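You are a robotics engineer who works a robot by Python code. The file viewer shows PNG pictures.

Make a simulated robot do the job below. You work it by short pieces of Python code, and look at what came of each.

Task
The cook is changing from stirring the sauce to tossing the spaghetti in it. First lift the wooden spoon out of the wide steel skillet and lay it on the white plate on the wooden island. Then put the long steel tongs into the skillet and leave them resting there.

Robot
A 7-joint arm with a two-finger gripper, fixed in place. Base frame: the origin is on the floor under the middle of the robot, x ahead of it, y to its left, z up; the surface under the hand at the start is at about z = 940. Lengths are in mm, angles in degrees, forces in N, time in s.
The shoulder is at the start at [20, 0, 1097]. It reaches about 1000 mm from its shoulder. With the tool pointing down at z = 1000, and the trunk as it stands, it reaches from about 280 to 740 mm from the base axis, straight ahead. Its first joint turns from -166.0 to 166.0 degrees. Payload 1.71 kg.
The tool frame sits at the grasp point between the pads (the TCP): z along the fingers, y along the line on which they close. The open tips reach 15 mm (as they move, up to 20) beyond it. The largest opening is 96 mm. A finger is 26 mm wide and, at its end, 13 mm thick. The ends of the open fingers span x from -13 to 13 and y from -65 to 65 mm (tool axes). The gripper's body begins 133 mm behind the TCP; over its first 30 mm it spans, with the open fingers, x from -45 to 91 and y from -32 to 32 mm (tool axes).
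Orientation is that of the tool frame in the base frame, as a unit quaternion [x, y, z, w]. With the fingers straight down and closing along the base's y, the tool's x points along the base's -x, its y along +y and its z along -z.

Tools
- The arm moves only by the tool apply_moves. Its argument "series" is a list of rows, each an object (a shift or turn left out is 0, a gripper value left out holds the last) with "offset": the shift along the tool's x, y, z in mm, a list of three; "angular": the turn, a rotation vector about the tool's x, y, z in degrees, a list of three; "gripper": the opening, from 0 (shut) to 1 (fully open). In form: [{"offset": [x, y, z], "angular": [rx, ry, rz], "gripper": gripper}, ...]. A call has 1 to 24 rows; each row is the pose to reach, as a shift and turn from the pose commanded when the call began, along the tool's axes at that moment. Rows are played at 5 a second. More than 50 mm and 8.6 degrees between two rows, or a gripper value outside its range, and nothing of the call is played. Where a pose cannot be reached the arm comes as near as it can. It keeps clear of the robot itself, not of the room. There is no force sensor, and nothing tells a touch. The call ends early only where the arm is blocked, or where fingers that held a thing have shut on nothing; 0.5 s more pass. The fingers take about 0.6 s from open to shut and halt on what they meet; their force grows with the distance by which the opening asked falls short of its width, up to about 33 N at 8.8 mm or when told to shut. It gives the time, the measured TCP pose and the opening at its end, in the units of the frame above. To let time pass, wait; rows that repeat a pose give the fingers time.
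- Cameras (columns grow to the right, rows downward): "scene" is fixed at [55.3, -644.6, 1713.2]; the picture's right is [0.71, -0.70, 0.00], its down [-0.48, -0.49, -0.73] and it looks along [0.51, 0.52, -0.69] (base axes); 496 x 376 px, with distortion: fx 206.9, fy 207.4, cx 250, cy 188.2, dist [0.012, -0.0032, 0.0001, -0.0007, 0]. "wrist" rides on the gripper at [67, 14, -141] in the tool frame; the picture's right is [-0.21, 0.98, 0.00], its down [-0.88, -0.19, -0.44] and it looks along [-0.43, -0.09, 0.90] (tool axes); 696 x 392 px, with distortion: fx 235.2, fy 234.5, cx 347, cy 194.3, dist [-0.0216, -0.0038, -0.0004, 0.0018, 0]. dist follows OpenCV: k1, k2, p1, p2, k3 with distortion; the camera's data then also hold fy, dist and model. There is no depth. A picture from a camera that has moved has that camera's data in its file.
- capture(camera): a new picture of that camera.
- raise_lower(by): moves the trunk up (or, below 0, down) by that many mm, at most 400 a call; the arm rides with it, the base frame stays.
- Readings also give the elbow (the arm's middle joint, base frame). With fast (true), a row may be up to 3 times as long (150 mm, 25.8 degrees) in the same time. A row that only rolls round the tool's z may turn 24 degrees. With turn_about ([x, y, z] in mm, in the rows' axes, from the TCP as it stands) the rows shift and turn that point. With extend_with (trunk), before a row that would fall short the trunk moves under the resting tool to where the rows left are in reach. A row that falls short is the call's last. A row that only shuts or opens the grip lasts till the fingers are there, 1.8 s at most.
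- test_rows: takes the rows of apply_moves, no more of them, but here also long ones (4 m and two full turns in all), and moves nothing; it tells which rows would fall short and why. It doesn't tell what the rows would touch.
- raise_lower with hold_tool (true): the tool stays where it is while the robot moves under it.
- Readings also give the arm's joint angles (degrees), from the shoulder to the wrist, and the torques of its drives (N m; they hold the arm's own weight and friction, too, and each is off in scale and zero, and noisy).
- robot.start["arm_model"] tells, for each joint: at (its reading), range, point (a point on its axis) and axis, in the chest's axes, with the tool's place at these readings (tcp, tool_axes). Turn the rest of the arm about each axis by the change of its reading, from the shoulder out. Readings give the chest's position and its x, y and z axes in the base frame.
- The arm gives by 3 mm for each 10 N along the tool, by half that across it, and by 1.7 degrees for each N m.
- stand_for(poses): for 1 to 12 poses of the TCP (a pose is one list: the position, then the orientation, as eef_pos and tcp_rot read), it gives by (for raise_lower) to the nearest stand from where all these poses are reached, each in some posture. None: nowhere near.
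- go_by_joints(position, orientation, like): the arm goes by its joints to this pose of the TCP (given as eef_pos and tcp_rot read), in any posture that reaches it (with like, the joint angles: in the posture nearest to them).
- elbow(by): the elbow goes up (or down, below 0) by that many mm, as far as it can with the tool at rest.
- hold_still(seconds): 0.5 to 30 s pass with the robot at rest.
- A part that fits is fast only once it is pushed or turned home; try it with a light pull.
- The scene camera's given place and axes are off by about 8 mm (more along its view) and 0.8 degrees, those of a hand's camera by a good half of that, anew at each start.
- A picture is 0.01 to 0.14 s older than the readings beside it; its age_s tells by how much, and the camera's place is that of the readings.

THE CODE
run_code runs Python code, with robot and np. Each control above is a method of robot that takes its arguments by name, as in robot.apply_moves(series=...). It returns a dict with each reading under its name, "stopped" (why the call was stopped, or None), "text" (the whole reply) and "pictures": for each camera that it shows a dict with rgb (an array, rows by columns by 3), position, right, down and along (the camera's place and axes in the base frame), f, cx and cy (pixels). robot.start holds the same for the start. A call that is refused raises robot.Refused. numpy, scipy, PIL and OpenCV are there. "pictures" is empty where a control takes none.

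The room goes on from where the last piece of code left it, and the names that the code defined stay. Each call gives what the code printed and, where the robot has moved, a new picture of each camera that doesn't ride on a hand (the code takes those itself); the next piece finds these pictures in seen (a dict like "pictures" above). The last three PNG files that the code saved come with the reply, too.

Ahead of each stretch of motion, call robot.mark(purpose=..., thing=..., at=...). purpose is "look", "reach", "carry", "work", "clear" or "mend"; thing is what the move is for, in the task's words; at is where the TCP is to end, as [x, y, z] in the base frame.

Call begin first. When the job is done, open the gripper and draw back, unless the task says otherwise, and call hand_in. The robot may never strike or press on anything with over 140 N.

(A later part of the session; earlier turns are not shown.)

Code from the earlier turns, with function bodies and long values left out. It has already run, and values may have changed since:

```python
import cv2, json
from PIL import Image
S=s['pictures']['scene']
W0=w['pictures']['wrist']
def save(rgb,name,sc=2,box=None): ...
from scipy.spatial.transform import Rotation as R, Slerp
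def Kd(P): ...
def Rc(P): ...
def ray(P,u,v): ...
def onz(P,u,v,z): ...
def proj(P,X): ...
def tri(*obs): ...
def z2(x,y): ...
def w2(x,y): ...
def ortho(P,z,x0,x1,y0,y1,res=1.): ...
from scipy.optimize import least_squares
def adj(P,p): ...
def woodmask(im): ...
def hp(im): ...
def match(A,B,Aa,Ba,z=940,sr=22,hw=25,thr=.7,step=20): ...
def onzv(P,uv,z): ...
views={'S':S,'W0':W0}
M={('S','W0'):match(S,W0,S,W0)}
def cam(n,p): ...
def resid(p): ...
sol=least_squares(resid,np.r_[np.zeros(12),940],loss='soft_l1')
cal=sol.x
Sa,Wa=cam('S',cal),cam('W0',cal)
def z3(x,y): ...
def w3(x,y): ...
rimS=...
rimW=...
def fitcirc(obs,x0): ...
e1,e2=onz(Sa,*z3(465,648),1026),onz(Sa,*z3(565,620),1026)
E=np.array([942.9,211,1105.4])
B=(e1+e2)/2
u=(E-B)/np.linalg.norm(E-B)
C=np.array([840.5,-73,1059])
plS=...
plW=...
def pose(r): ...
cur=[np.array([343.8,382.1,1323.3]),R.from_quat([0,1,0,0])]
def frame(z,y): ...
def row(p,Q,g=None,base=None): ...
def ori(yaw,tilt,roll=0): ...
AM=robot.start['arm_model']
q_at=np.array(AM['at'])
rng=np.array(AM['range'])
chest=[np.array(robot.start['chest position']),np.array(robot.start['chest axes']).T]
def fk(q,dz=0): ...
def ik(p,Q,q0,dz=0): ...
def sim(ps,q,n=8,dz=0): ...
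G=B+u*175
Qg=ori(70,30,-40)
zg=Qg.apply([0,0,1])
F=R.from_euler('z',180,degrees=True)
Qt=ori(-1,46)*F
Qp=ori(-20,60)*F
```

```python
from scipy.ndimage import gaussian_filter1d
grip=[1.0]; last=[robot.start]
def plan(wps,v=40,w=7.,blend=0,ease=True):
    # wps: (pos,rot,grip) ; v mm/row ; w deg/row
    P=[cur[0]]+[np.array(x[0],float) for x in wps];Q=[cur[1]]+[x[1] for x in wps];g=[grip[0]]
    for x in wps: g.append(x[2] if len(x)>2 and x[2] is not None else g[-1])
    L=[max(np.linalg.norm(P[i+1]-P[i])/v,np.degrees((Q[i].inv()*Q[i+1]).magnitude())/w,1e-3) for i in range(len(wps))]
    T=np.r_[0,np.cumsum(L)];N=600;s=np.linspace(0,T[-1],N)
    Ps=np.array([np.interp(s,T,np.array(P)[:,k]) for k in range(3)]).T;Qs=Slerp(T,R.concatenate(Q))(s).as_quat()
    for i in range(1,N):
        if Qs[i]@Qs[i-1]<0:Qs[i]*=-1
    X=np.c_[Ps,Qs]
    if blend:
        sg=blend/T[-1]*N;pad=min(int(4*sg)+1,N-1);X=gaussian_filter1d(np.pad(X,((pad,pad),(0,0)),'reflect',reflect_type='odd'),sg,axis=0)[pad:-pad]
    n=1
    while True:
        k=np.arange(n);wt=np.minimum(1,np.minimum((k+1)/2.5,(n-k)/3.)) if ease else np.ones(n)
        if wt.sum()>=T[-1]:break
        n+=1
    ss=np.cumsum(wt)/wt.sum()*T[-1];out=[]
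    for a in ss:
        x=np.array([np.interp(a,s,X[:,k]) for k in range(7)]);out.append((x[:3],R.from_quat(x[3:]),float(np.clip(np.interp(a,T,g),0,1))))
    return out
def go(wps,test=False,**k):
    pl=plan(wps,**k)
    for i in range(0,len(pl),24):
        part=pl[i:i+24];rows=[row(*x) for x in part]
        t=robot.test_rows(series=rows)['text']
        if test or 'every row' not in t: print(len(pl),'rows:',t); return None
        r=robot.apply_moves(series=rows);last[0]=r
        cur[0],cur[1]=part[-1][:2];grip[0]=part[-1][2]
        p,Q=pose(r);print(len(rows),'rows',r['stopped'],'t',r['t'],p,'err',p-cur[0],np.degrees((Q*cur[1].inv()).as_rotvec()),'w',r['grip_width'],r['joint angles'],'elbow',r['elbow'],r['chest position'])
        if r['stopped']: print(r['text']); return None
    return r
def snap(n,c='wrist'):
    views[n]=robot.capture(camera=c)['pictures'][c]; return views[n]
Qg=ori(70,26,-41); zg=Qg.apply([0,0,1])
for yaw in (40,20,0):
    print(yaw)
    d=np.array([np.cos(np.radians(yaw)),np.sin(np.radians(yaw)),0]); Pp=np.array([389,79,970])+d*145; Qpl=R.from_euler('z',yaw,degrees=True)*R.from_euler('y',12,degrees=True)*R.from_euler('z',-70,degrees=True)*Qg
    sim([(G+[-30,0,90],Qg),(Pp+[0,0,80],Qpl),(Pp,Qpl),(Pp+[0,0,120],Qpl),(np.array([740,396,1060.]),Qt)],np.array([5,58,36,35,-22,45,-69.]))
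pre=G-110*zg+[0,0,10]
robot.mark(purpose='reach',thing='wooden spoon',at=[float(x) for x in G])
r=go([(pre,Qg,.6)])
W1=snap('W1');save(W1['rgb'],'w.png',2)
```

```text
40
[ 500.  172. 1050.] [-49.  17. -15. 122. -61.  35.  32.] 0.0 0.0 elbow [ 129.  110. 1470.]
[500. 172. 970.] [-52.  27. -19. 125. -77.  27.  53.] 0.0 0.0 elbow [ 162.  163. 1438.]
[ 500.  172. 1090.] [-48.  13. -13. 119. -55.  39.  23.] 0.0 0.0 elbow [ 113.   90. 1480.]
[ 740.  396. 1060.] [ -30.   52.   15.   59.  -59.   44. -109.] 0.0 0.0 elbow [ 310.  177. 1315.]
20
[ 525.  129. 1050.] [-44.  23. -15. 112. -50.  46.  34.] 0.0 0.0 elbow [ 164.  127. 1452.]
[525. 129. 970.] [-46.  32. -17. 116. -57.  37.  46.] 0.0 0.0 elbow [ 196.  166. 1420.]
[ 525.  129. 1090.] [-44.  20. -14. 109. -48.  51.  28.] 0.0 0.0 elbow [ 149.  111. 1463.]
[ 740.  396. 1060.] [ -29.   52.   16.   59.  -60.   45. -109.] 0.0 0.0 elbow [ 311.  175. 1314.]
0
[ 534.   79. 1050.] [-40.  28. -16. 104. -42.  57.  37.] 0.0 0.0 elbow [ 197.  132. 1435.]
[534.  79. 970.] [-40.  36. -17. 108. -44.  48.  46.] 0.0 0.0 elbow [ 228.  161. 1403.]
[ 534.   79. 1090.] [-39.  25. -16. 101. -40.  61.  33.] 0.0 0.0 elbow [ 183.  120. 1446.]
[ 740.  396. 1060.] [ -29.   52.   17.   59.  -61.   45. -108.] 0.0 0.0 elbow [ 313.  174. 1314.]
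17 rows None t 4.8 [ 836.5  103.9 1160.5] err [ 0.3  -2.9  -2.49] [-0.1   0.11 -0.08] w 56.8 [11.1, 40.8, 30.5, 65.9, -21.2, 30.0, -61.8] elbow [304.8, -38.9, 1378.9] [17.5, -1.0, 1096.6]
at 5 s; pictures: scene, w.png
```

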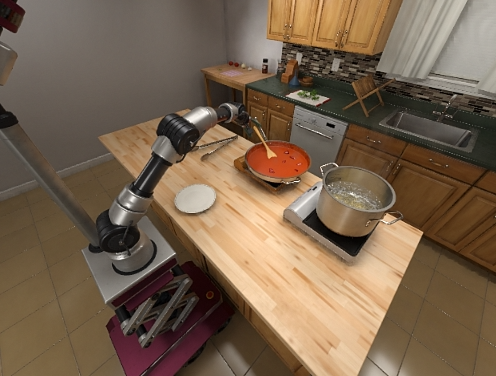

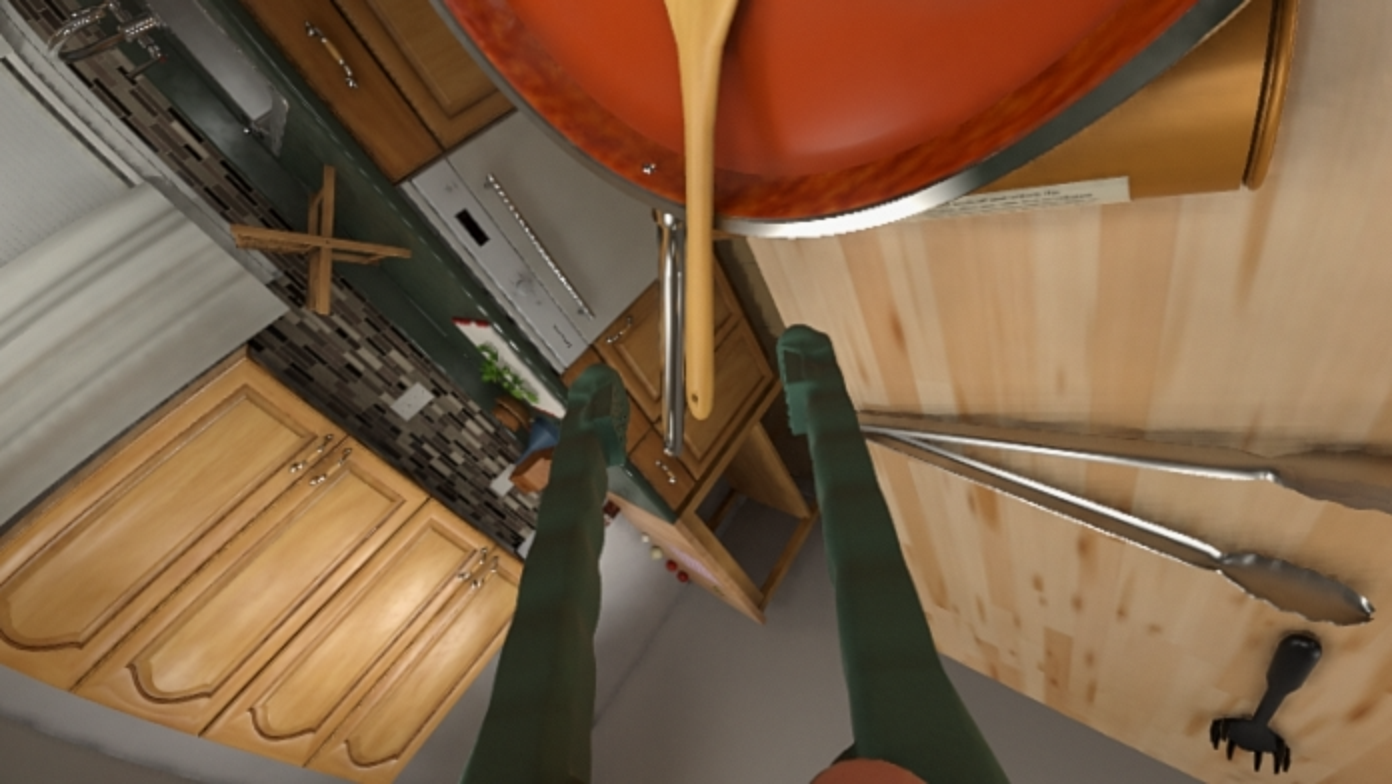

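```python
S1=snap('S1','scene')
M[('W0','W1')]=match(W0,W1,cam('W0',cal),cam('W1',cal),z=cal[12],sr=10,hw=18,step=12);print(len(M[('W0','W1')]))
sol=least_squares(resid,cal,loss='soft_l1'); cal=sol.x; print(cal, np.median(np.abs(sol.fun[13:])))
Sa,Wa,W1a=cam('S',cal),cam('W0',cal),cam('W1',cal)
print('end',tri((Sa,*z3(288,256)),(Wa,*w3(958,630)),(W1a,*w2(700,417))))
print('panh',tri((Sa,*z3(306,150)),(Wa,*w3(1185,690)),(W1a,*w2(673,455))))
print('tipA',tri((Sa,*z2(343,352)),(Wa,*w2(808,430)),(W1a,*w2(1373,612))))
rimW1=[w2(*p) for p in [(434,5),(470,62),(520,113),(580,160),(640,198),(740,232),(800,237),(880,228),(960,197),(1060,144),(1160,75),(1240,12)]]
print(fitcirc([(Sa,rimS),(Wa,rimW),(W1a,rimW1)],[800,0,1060,170]),fitcirc([(Sa,rimS),(Wa,rimW)],[800,0,1060,170]))
def overlay(P,pts,name,sc=3,box=None):
    im=Image.fromarray(np.asarray(P['rgb']).astype(np.uint8));box=box or (0,0,im.width,im.height);im=im.crop(box);im=np.array(im.resize((int(im.width*sc),int(im.height*sc)),Image.BICUBIC))
    for q in proj(P,pts): cv2.circle(im,(int((q[0]+.5-box[0])*sc),int((q[1]+.5-box[1])*sc)),3,(0,0,255),-1)
    Image.fromarray(im).save(name)
pts=[B+u*t for t in range(0,266,25)]
overlay(W1a,pts,'a.png',5,(270,0,430,240));overlay(Sa,pts,'b.png',12,(230,105,320,195))
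```

```text
125
[-10.79   8.2  -12.91   0.39   1.06   0.3    1.72  -4.42  -8.56   0.46
  -0.17   0.16 937.99] 0.23704084197042147
end (array([ 945.9,  206.4, 1104. ]), [0.9, 1.1, 1.8])
panh (array([1070.7,  314.8, 1088.1]), [4.0, 0.9, 3.8])
tipA (array([599.6, 471.6, 958.9]), [2.1, 1.5, 2.1])
(array([ 839.73,  -80.34, 1057.1 ,  182.49]), np.float64(2.743976313600041)) (array([ 839.89,  -82.92, 1056.78,  180.99]), np.float64(1.7224510664092998))
at 5 s; pictures: a.png, b.png
```

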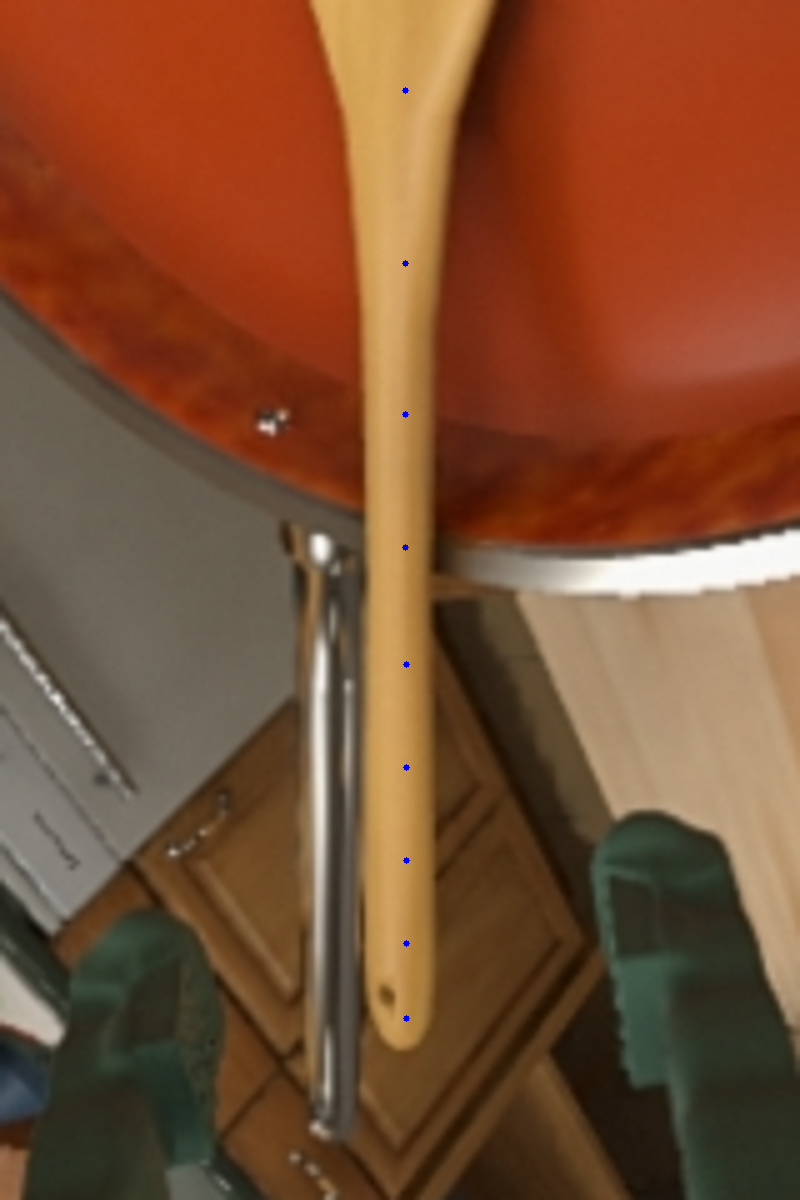

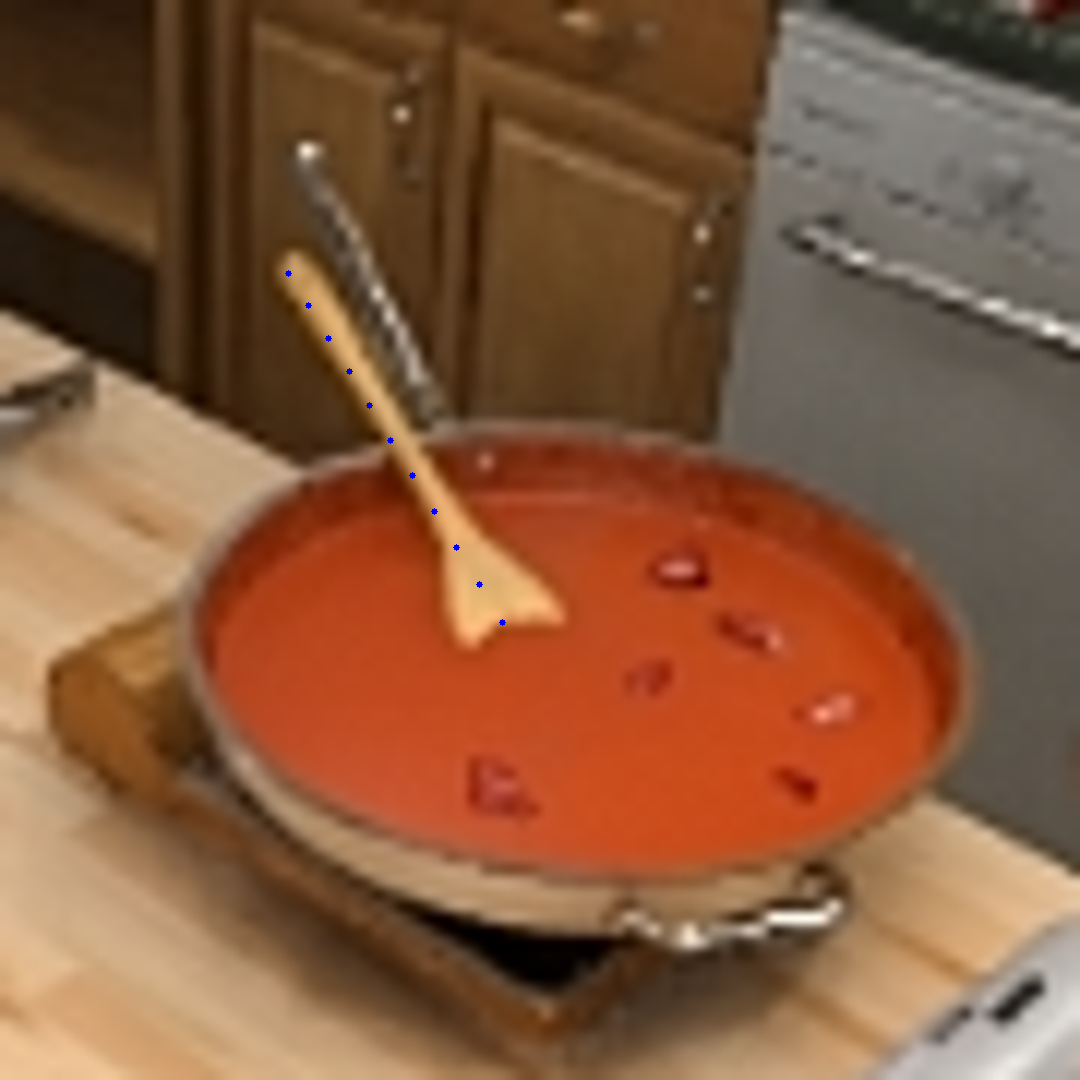

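```python
PT=[[('S',z3(288,256)),('W0',w3(958,630)),('W1',w2(700,417))],
    [('S',z3(306,146)),('W0',w3(1185,690)),('W1',w2(673,455))],
    [('S',z2(343,352)),('W0',w2(808,430)),('W1',w2(1373,612))],
    [('S',z3(485,461)),('W1',w2(648,168))]]
wn=['W0','W1']
def cam(n,p):
    if n[0]=='S': return adj(views[n],p[:6])
    P=adj(views[n],p[6:12])
    if n in wn and len(p)>=13+6*(wn.index(n)+1): i=13+6*wn.index(n);P=adj(P,p[i:i+6])
    return P
def tri0(obs):
    A=np.zeros((3,3));b=np.zeros(3)
    for P,uv in obs:
        o,r=ray(P,*uv);Mm=np.eye(3)-np.outer(r,r);A+=Mm;b+=Mm@o
    return np.linalg.solve(A,b)
def resid(p):
    r=[p[:3]/np.array([6,6,10]),p[3:6]/.6,p[6:9]/3.,p[9:12]/.35,[(p[12]-940)/3],(p[13:].reshape(-1,6)/np.array([2,2,2,.25,.25,.25])).ravel()]
    cs={n:cam(n,p) for n in views}
    for (a,b),m in M.items():
        if len(m)==0: continue
        d=(onzv(cs[a],m[:,:2],p[12])-onzv(cs[b],m[:,2:],p[12]))[:,:2]
        e=(d/np.array([1.5,3.])).ravel(); r.append(np.sign(e)*np.sqrt(np.log1p(e*e))*.6)
    for o in PT:
        X=tri0([(cs[n],uv) for n,uv in o])
        for n,uv in o: r.append((proj(cs[n],X)[0]-uv)/1.)
    return np.concatenate(r)
def refit():
    global cal
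    x0=np.r_[cal,np.zeros(13+6*len(wn)-len(cal))]; s=least_squares(resid,x0);cal=s.x;print(cal[:6],cal[6:12],cal[12]);print(cal[13:].reshape(-1,6),s.cost)
refit()
Sa,Wa,W1a=cam('S',cal),cam('W0',cal),cam('W1',cal)
for o in PT: print(tri(*[(cam(n,cal),*uv) for n,uv in o]))
def plane(P,a,b):
    o,r1=ray(P,*a);_,r2=ray(P,*b);n=np.cross(r1,r2);n/=np.linalg.norm(n);return n,n@o
def w4(x,y): return 270+(x+.5)/5-.5,(y+.5)/5-.5
pls=[plane(Sa,z3(292,265),z3(452,522)),plane(W1a,w4(399,350),w4(400,1000)),plane(Wa,w3(735,540),w3(940,624))]
def linept(pls,y):
    A=np.array([n[[0,2]] for n,d in pls]);b=np.array([d-n[1]*y for n,d in pls]);x=np.linalg.lstsq(A,b,rcond=None)[0];return np.array([x[0],y,x[1]]),A@x-b
for y in (30,90,130,200): print(linept(pls,y))
print(fitcirc([(Sa,rimS),(Wa,rimW)],[800,0,1060,170]))
p,Q=pose(last[0]);wd=last[0]['grip_width']/2
pts=[p+Q.apply([x,y,z]) for x in(-10,0,10) for y in(-wd,0,wd) for z in (-15,0,15)]
overlay(W1a,pts,'a.png',7,(260,130,450,260))
```

```text
[-1.97  0.05  7.14  0.45  0.65 -0.21] [ 0.04 -0.64 -1.38  0.18  0.14 -0.27] 939.7774716460608
[[ 0.62 -0.06  0.23  0.16  0.03 -0.15]
 [-0.6  -0.22 -0.84 -0.06  0.05  0.01]] 47.427965650178216
(array([ 948.2,  213.9, 1104.9]), [0.1, 0.5, 0.4])
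(array([1070.6,  322.7, 1090.1]), [3.6, 2.1, 2.4])
(array([601.9, 472.1, 960.8]), [2.3, 1.7, 2.5])
(array([ 944.1,   66.4, 1046.8]), [0.3, 0.3])
(array([ 879.15,   30.  , 1050.32]), array([ 0.82,  0.97, -0.16]))
(array([ 900.91,   90.  , 1068.82]), array([ 0.49,  0.57, -0.1 ]))
(array([ 915.42,  130.  , 1081.16]), array([ 0.26,  0.31, -0.05]))
(array([ 940.81,  200.  , 1102.76]), array([-0.13, -0.15,  0.02]))
(array([ 846.  ,  -72.55, 1057.82,  179.14]), np.float64(1.6731056657089345))
at 5 s; pictures: a.png
```

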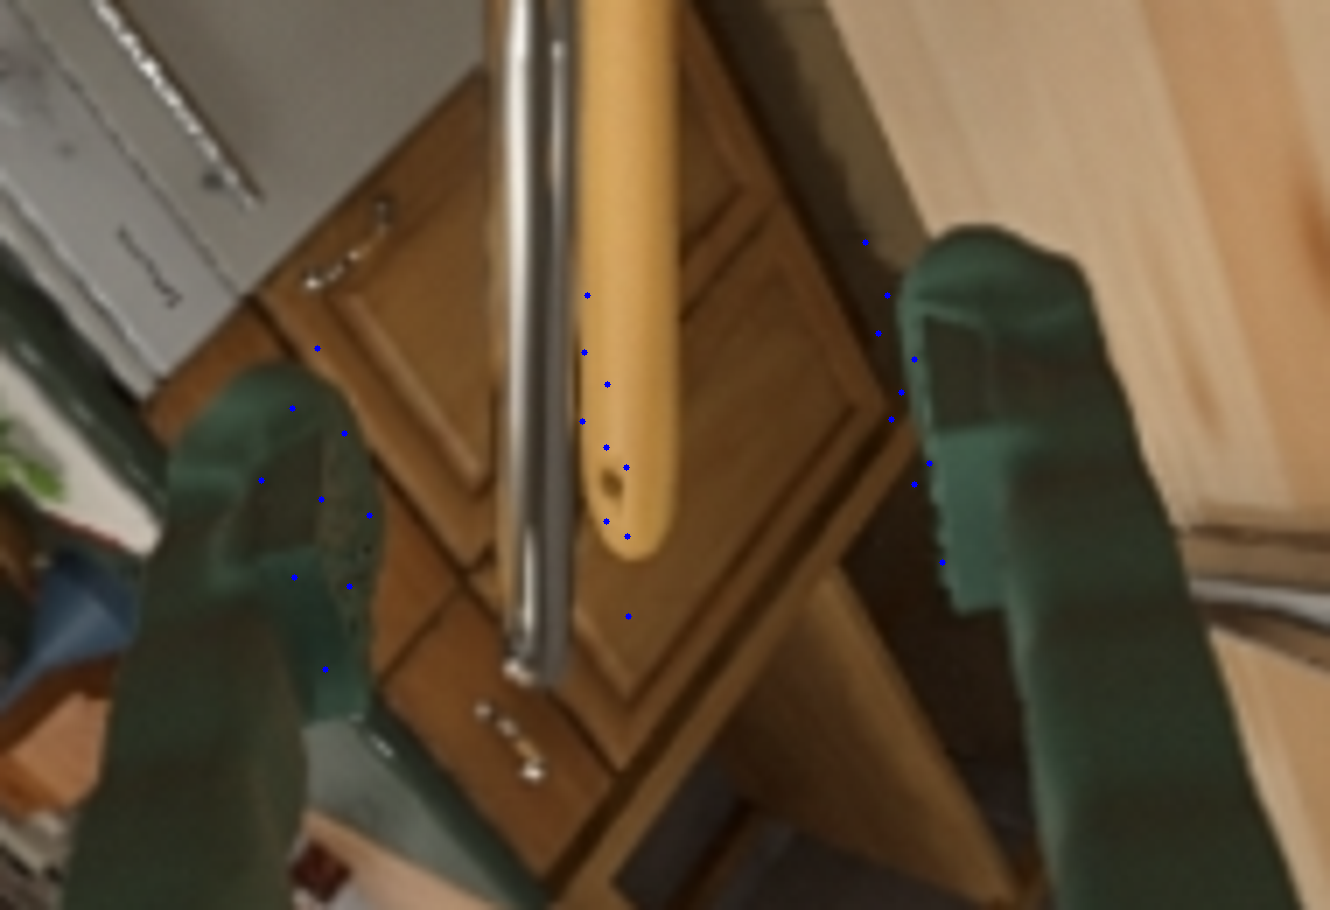

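```python
def sync(): cur[0],cur[1]=pose(last[0])
sync()
G=np.array([916.8,129.5,1082.3])+zg*1.5
robot.mark(purpose='reach',thing='wooden spoon',at=[float(x) for x in G])
r=go([(G-35*zg,Qg,.45),(G,Qg,.45)],v=28,blend=.4)
W2=snap('W2');p,Q=pose(last[0])
overlay(cam('W2',cal),[p+Q.apply([0,2,0])+u*t for t in range(-80,81,20)],'w.png',2)
```

```text
6 rows None t 6.6 [ 915.6  133.  1084.6] err [-2.26  3.18  3.32] [ 0.33  0.17 -0.06] w 42.6 [2.7, 59.1, 28.5, 41.2, -23.4, 35.5, -64.5] elbow [383.9, -1.1, 1273.6] [17.6, -0.9, 1096.6]
at 7 s; pictures: scene, w.png
```

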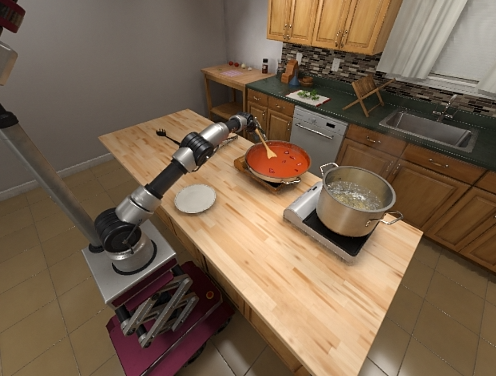

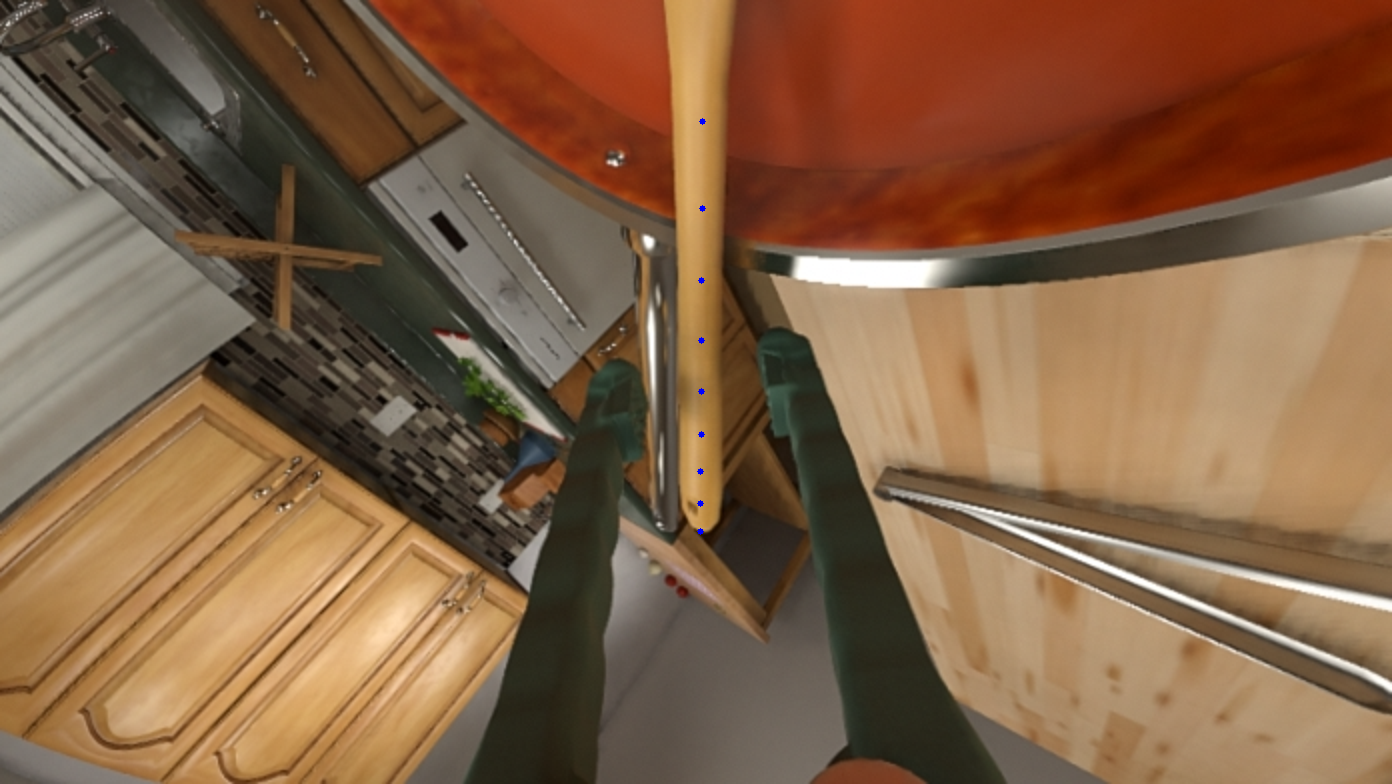

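```python
cur[0]=cur[0]+np.array([-.3,2.9,2.5]); cur[1]=R.from_rotvec(np.radians([.1,-.11,.08]))*cur[1]
def gripto(g):
    r=robot.apply_moves(series=[{'gripper':float(g)}]);grip[0]=g;last[0]=r;print(r['stopped'],r['t'],r['eef_pos'],r['grip_width']);return r
r=gripto(0)
W3=snap('W3');Gc=cur[0].copy()
if 8<r['grip_width']<20:
    up=Gc+[-15,0,95]
    robot.mark(purpose='carry',thing='wooden spoon',at=[float(x) for x in up])
    r=go([(Gc+[0,0,40],Qg),(up,Qg)],v=22,blend=.5)
    W4=snap('W4');S2=snap('S2','scene')
    save(W3['rgb'],'a.png',1.5);save(W4['rgb'],'w.png',1.5);save(S2['rgb'],'s.png',10,(220,90,330,195))
```

```text
None 7.4 [917.3, 133.8, 1085.4] 7.7
at 7 s; pictures: scene
```

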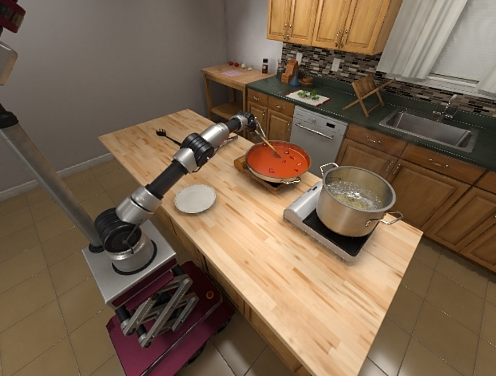

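```python
W3=snap('W3');S2=snap('S2','scene')
save(W3['rgb'],'w.png',2);save(W3['rgb'],'a.png',4.5,(270,0,430,290));save(S2['rgb'],'s.png',12,(230,105,320,195))
```

```text
at 7 s; pictures: w.png, a.png, s.png
```

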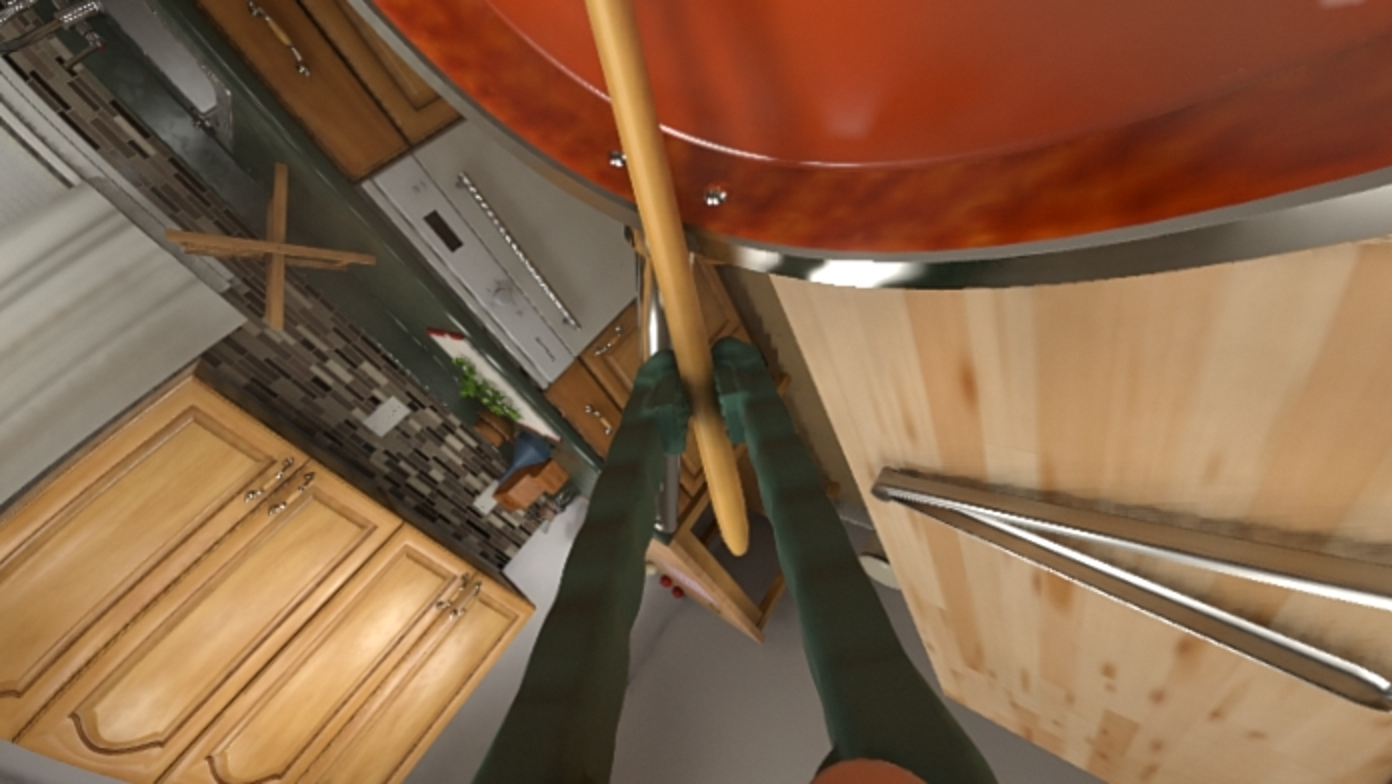

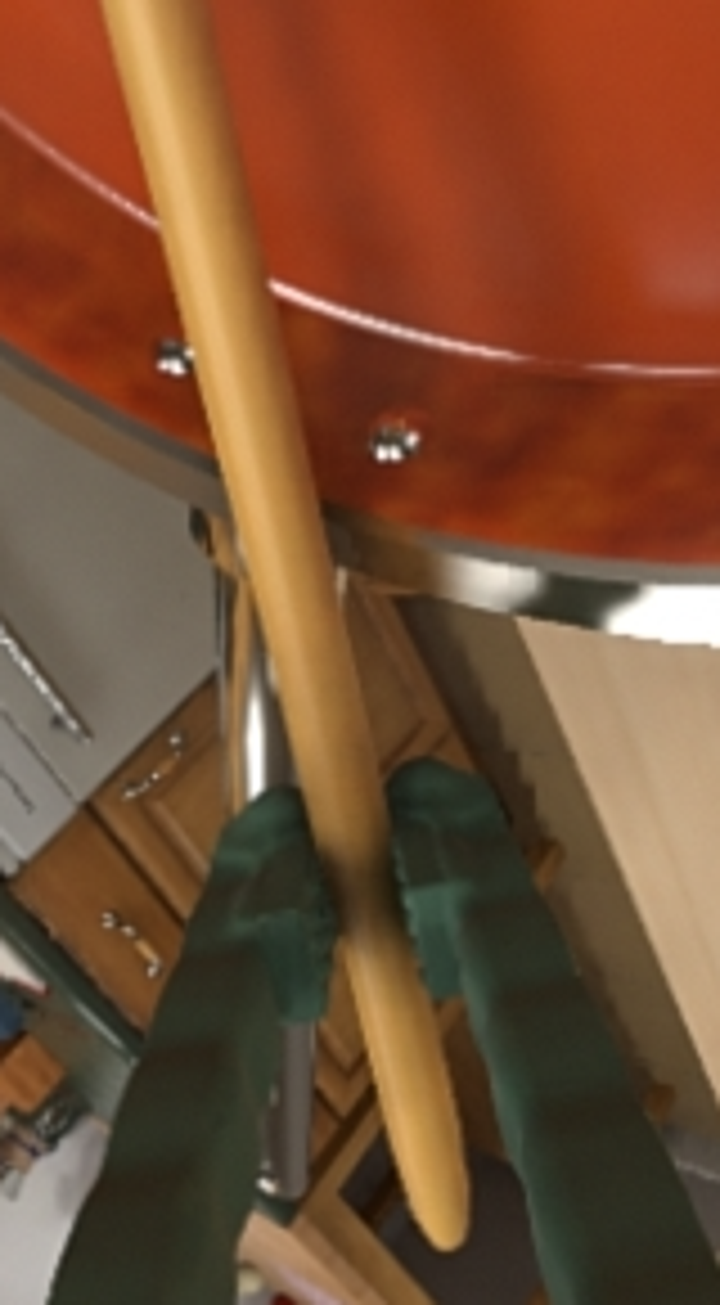

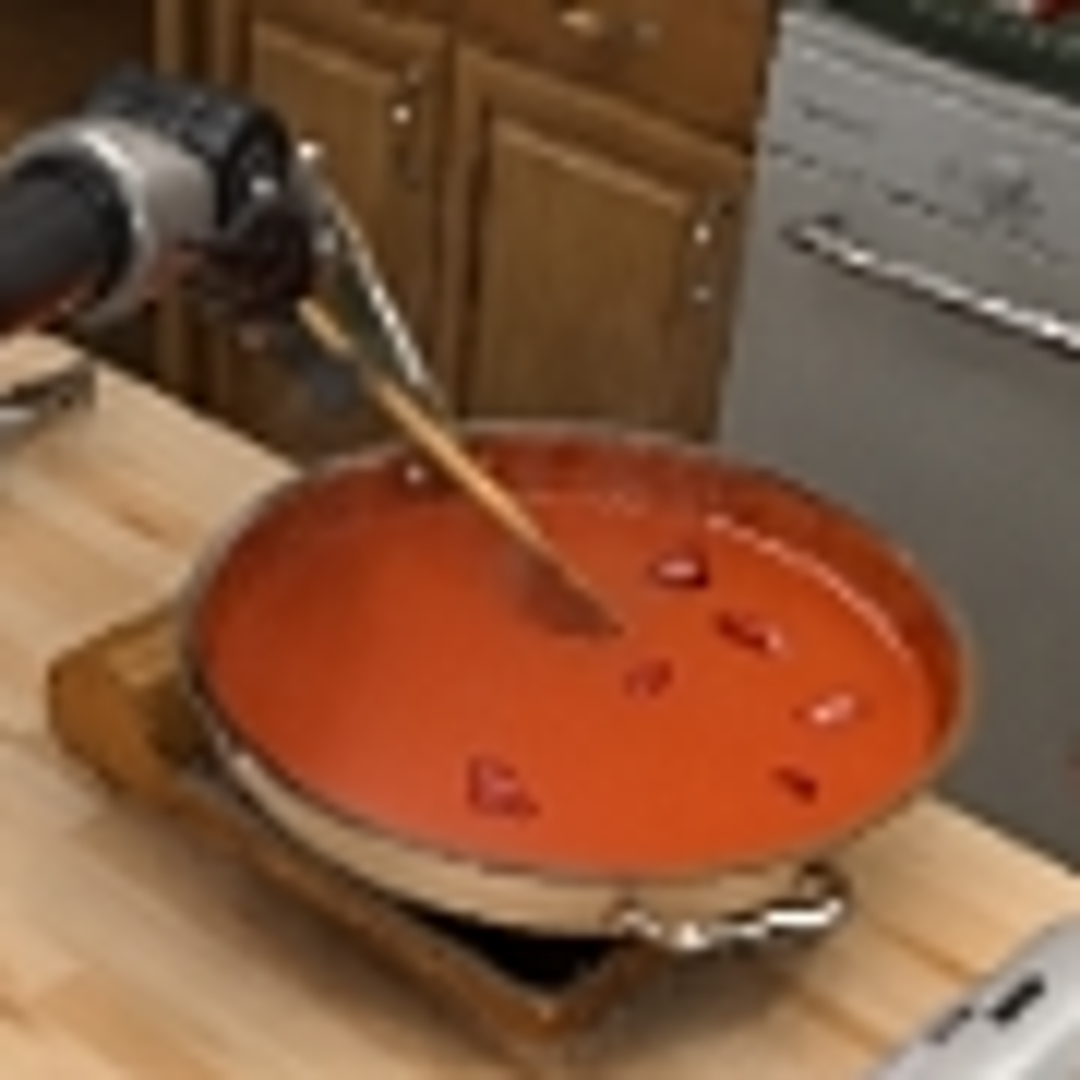

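```python
up=Gc+[-15,0,100]
robot.mark(purpose='carry',thing='wooden spoon',at=[float(x) for x in up])
r=go([(Gc+[0,0,40],cur[1]),(up,cur[1])],v=22,blend=.5)
W4=snap('W4');S3=snap('S3','scene')
save(W4['rgb'],'w.png',2);save(S3['rgb'],'s.png',12,(230,90,320,180))
```

```text
7 rows: would fall short: row 5, 6, 7 (row 5: the arm is stretched; short by 19.0 mm and 0.0 degrees; the last pose is in reach with the trunk moved by 50.0 mm; with extend_with the robot looks for a place from which the rows are in reach)
at 7 s; pictures: scene, w.png, s.png
```

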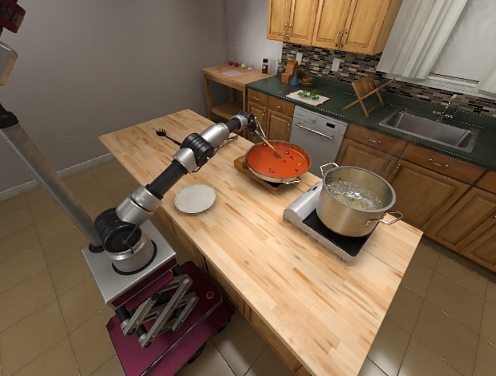

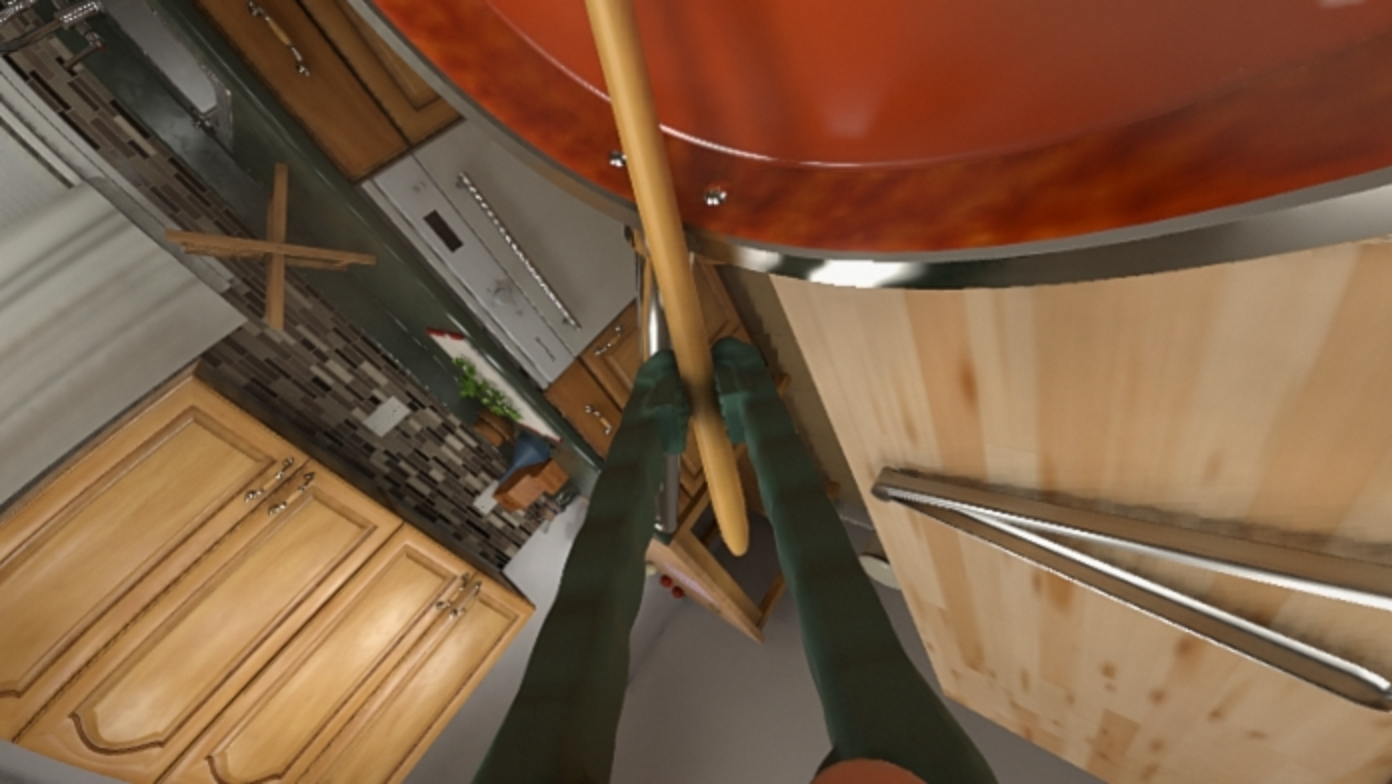

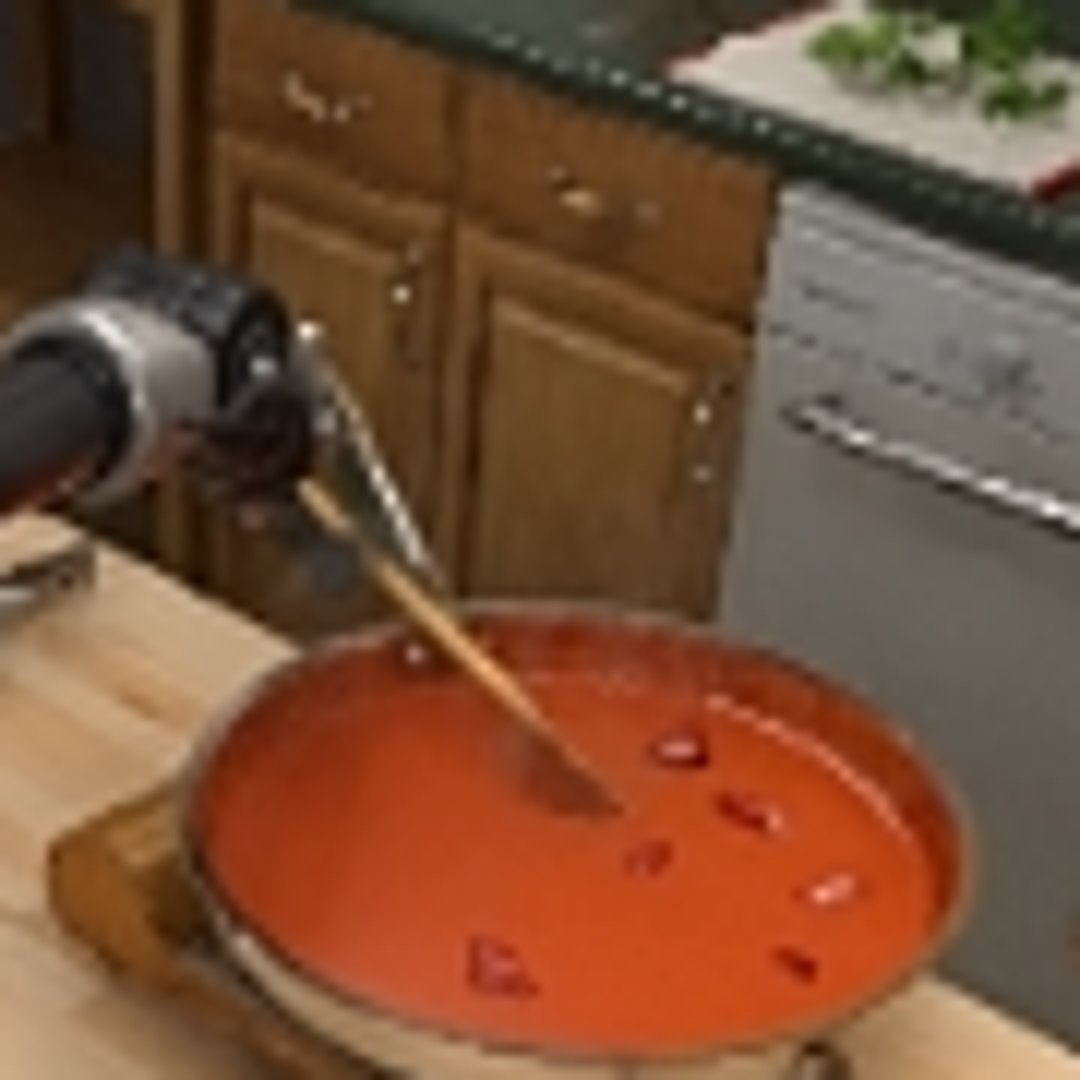

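```python
up=Gc+[-55,-5,100]
robot.mark(purpose='carry',thing='wooden spoon',at=[float(x) for x in up])
r=go([(Gc+[-12,0,40],cur[1]),(up,cur[1])],v=24,blend=.5)
W4=snap('W4');S3=snap('S3','scene')
save(W4['rgb'],'w.png',2);save(S3['rgb'],'s.png',12,(220,90,310,180))
```

```text
7 rows None t 10.2 [ 862.2  127.1 1183. ] err [-0.36 -0.62 -0.78] [0.08 0.04 0.2 ] w 7.7 [6.3, 45.4, 29.8, 52.8, -21.1, 37.9, -63.1] elbow [329.8, -12.3, 1356.3] [17.7, -1.0, 1096.5]
at 10 s; pictures: scene, w.png, s.png
```

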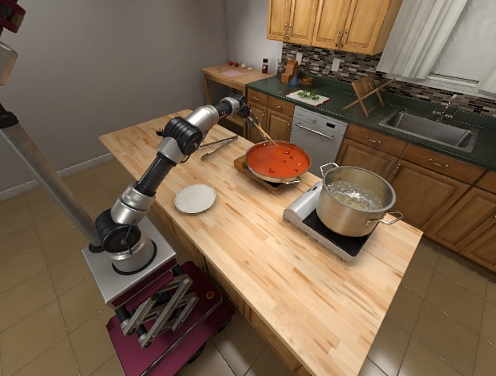

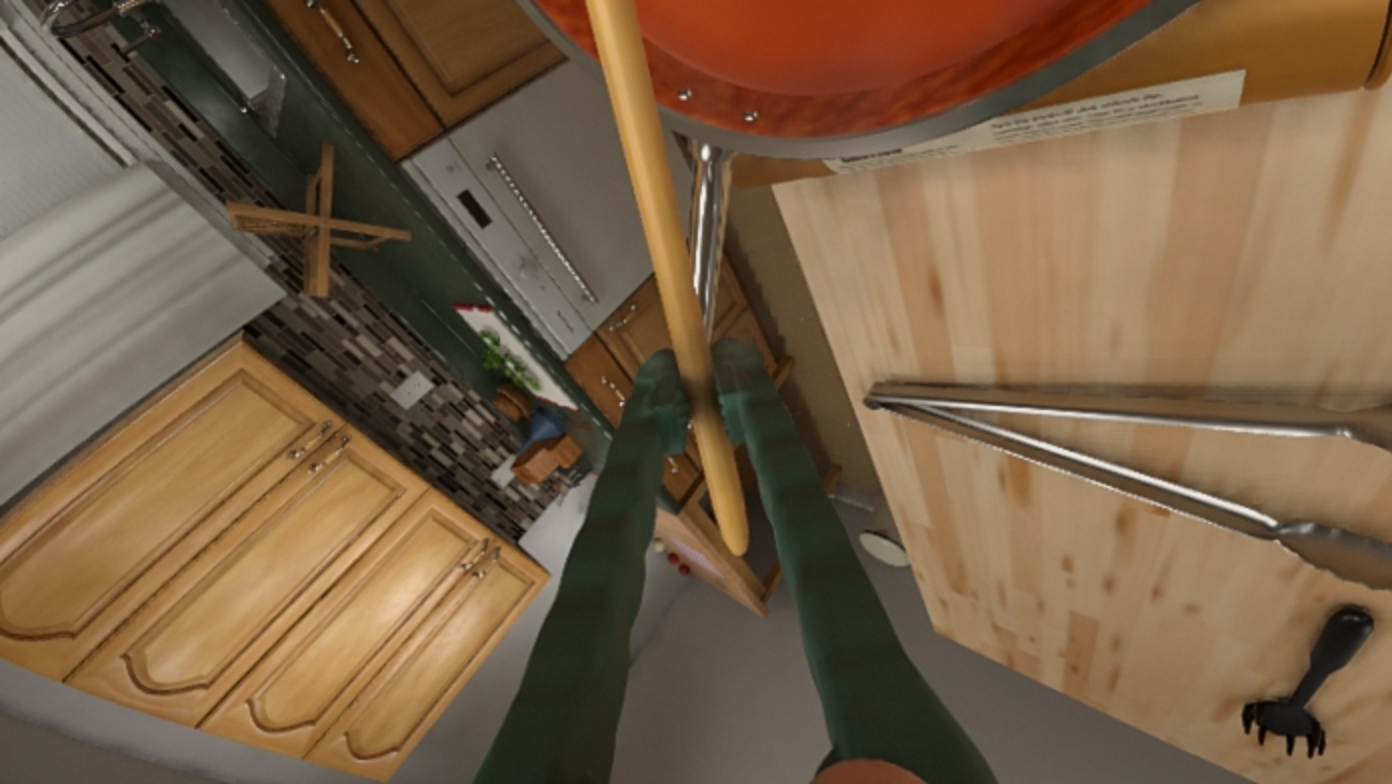

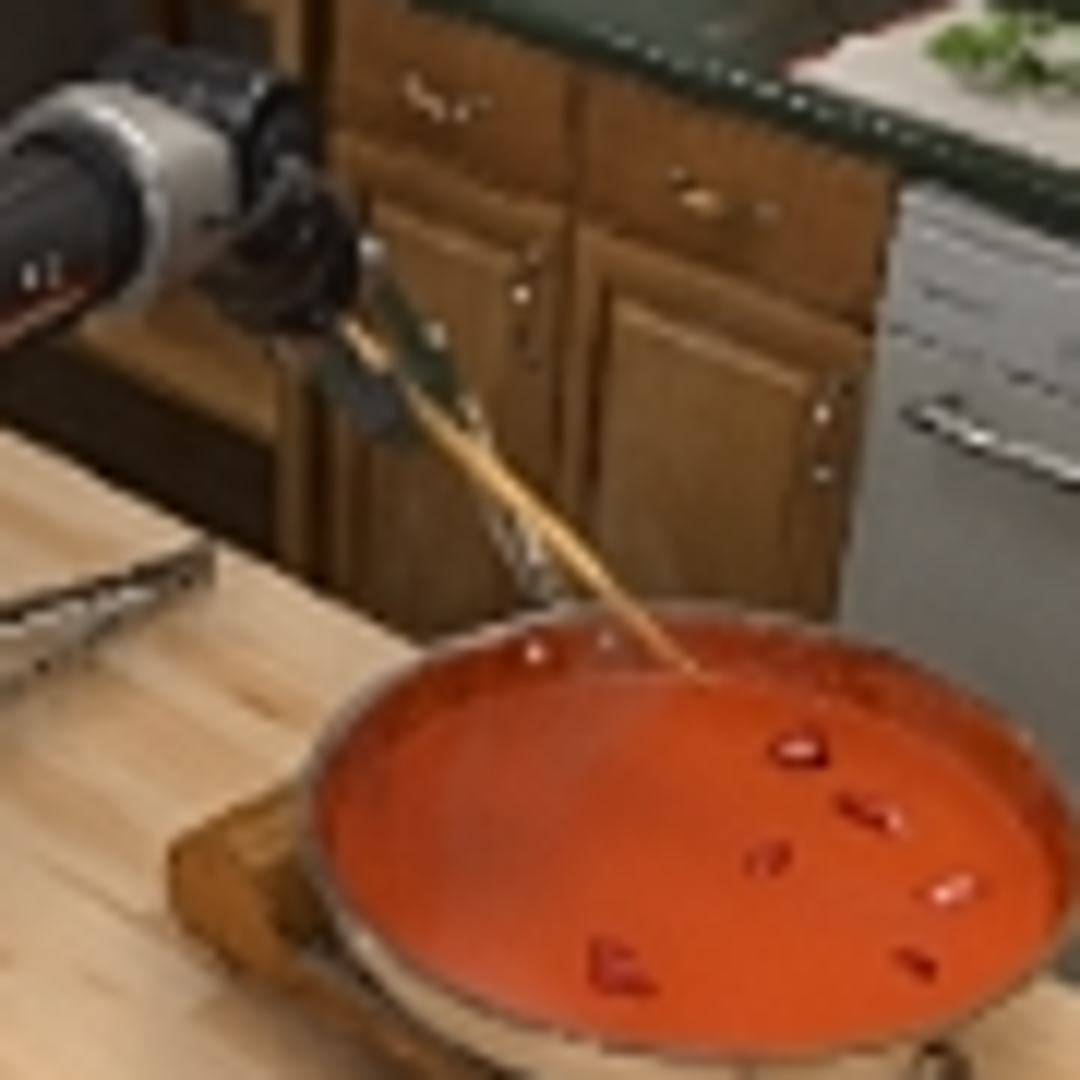

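```python
p,Q=pose(last[0]);W4a=cam('W4',cal)
o,rr=ray(W4a,*w2(739,555));o=Q.inv().apply(o-p);rr=Q.inv().apply(rr)
for x in (-80,-85,-90): print(o+rr*(x-o[0])/rr[0])
PL,_=fitcirc([(Sa,plS),(Wa,plW)],[380,80,960,100]);print(PL)
def spoonQ(yaw,elev,roll,a):
    return R.from_euler('z',yaw,degrees=True)*R.from_euler('y',-elev,degrees=True)*R.from_euler('x',-roll,degrees=True)*R.from_quat([0,1,0,0])*R.from_euler('y',a,degrees=True)
Qs=spoonQ(20,3,42,0);print(Qs.as_matrix())
d=np.array([np.cos(np.radians(20)),np.sin(np.radians(20)),0]);Pp=np.r_[PL[:2],975]+d*155
robot.mark(purpose='carry',thing='wooden spoon',at=[float(x) for x in Pp])
Qm=Slerp([0,1],R.concatenate([cur[1],Qs]))(.6)
r=go([([670,130,1160],Qm),(Pp+[0,0,60],Qs)],v=34,w=6,blend=1.2)
W5=snap('W5');S4=snap('S4','scene')
p,Q=pose(last[0])
save(W5['rgb'],'w.png',2);overlay(cam('S4',cal),[p+Q.apply([x,0,0]) for x in range(-80,241,40)],'s.png',12,(160,130,250,220))
```

```text
[-80.     2.65   2.09]
[-85.     2.27   6.93]
[-90.     1.9   11.77]
[390.22  79.89 954.26 103.11]
[[-0.94 -0.22  0.27]
 [-0.34  0.71 -0.62]
 [-0.05 -0.67 -0.74]]
15 rows None t 14.4 [ 533.2  136.1 1035.6] err [-2.67  3.2   0.6 ] [0.23 0.34 0.05] w 7.7 [-41.1, 30.3, -9.0, 100.8, -42.2, 64.1, 38.6] elbow [202.1, 146.4, 1426.1] [17.5, -0.9, 1096.9]
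at 15 s; pictures: scene, w.png, s.png
```

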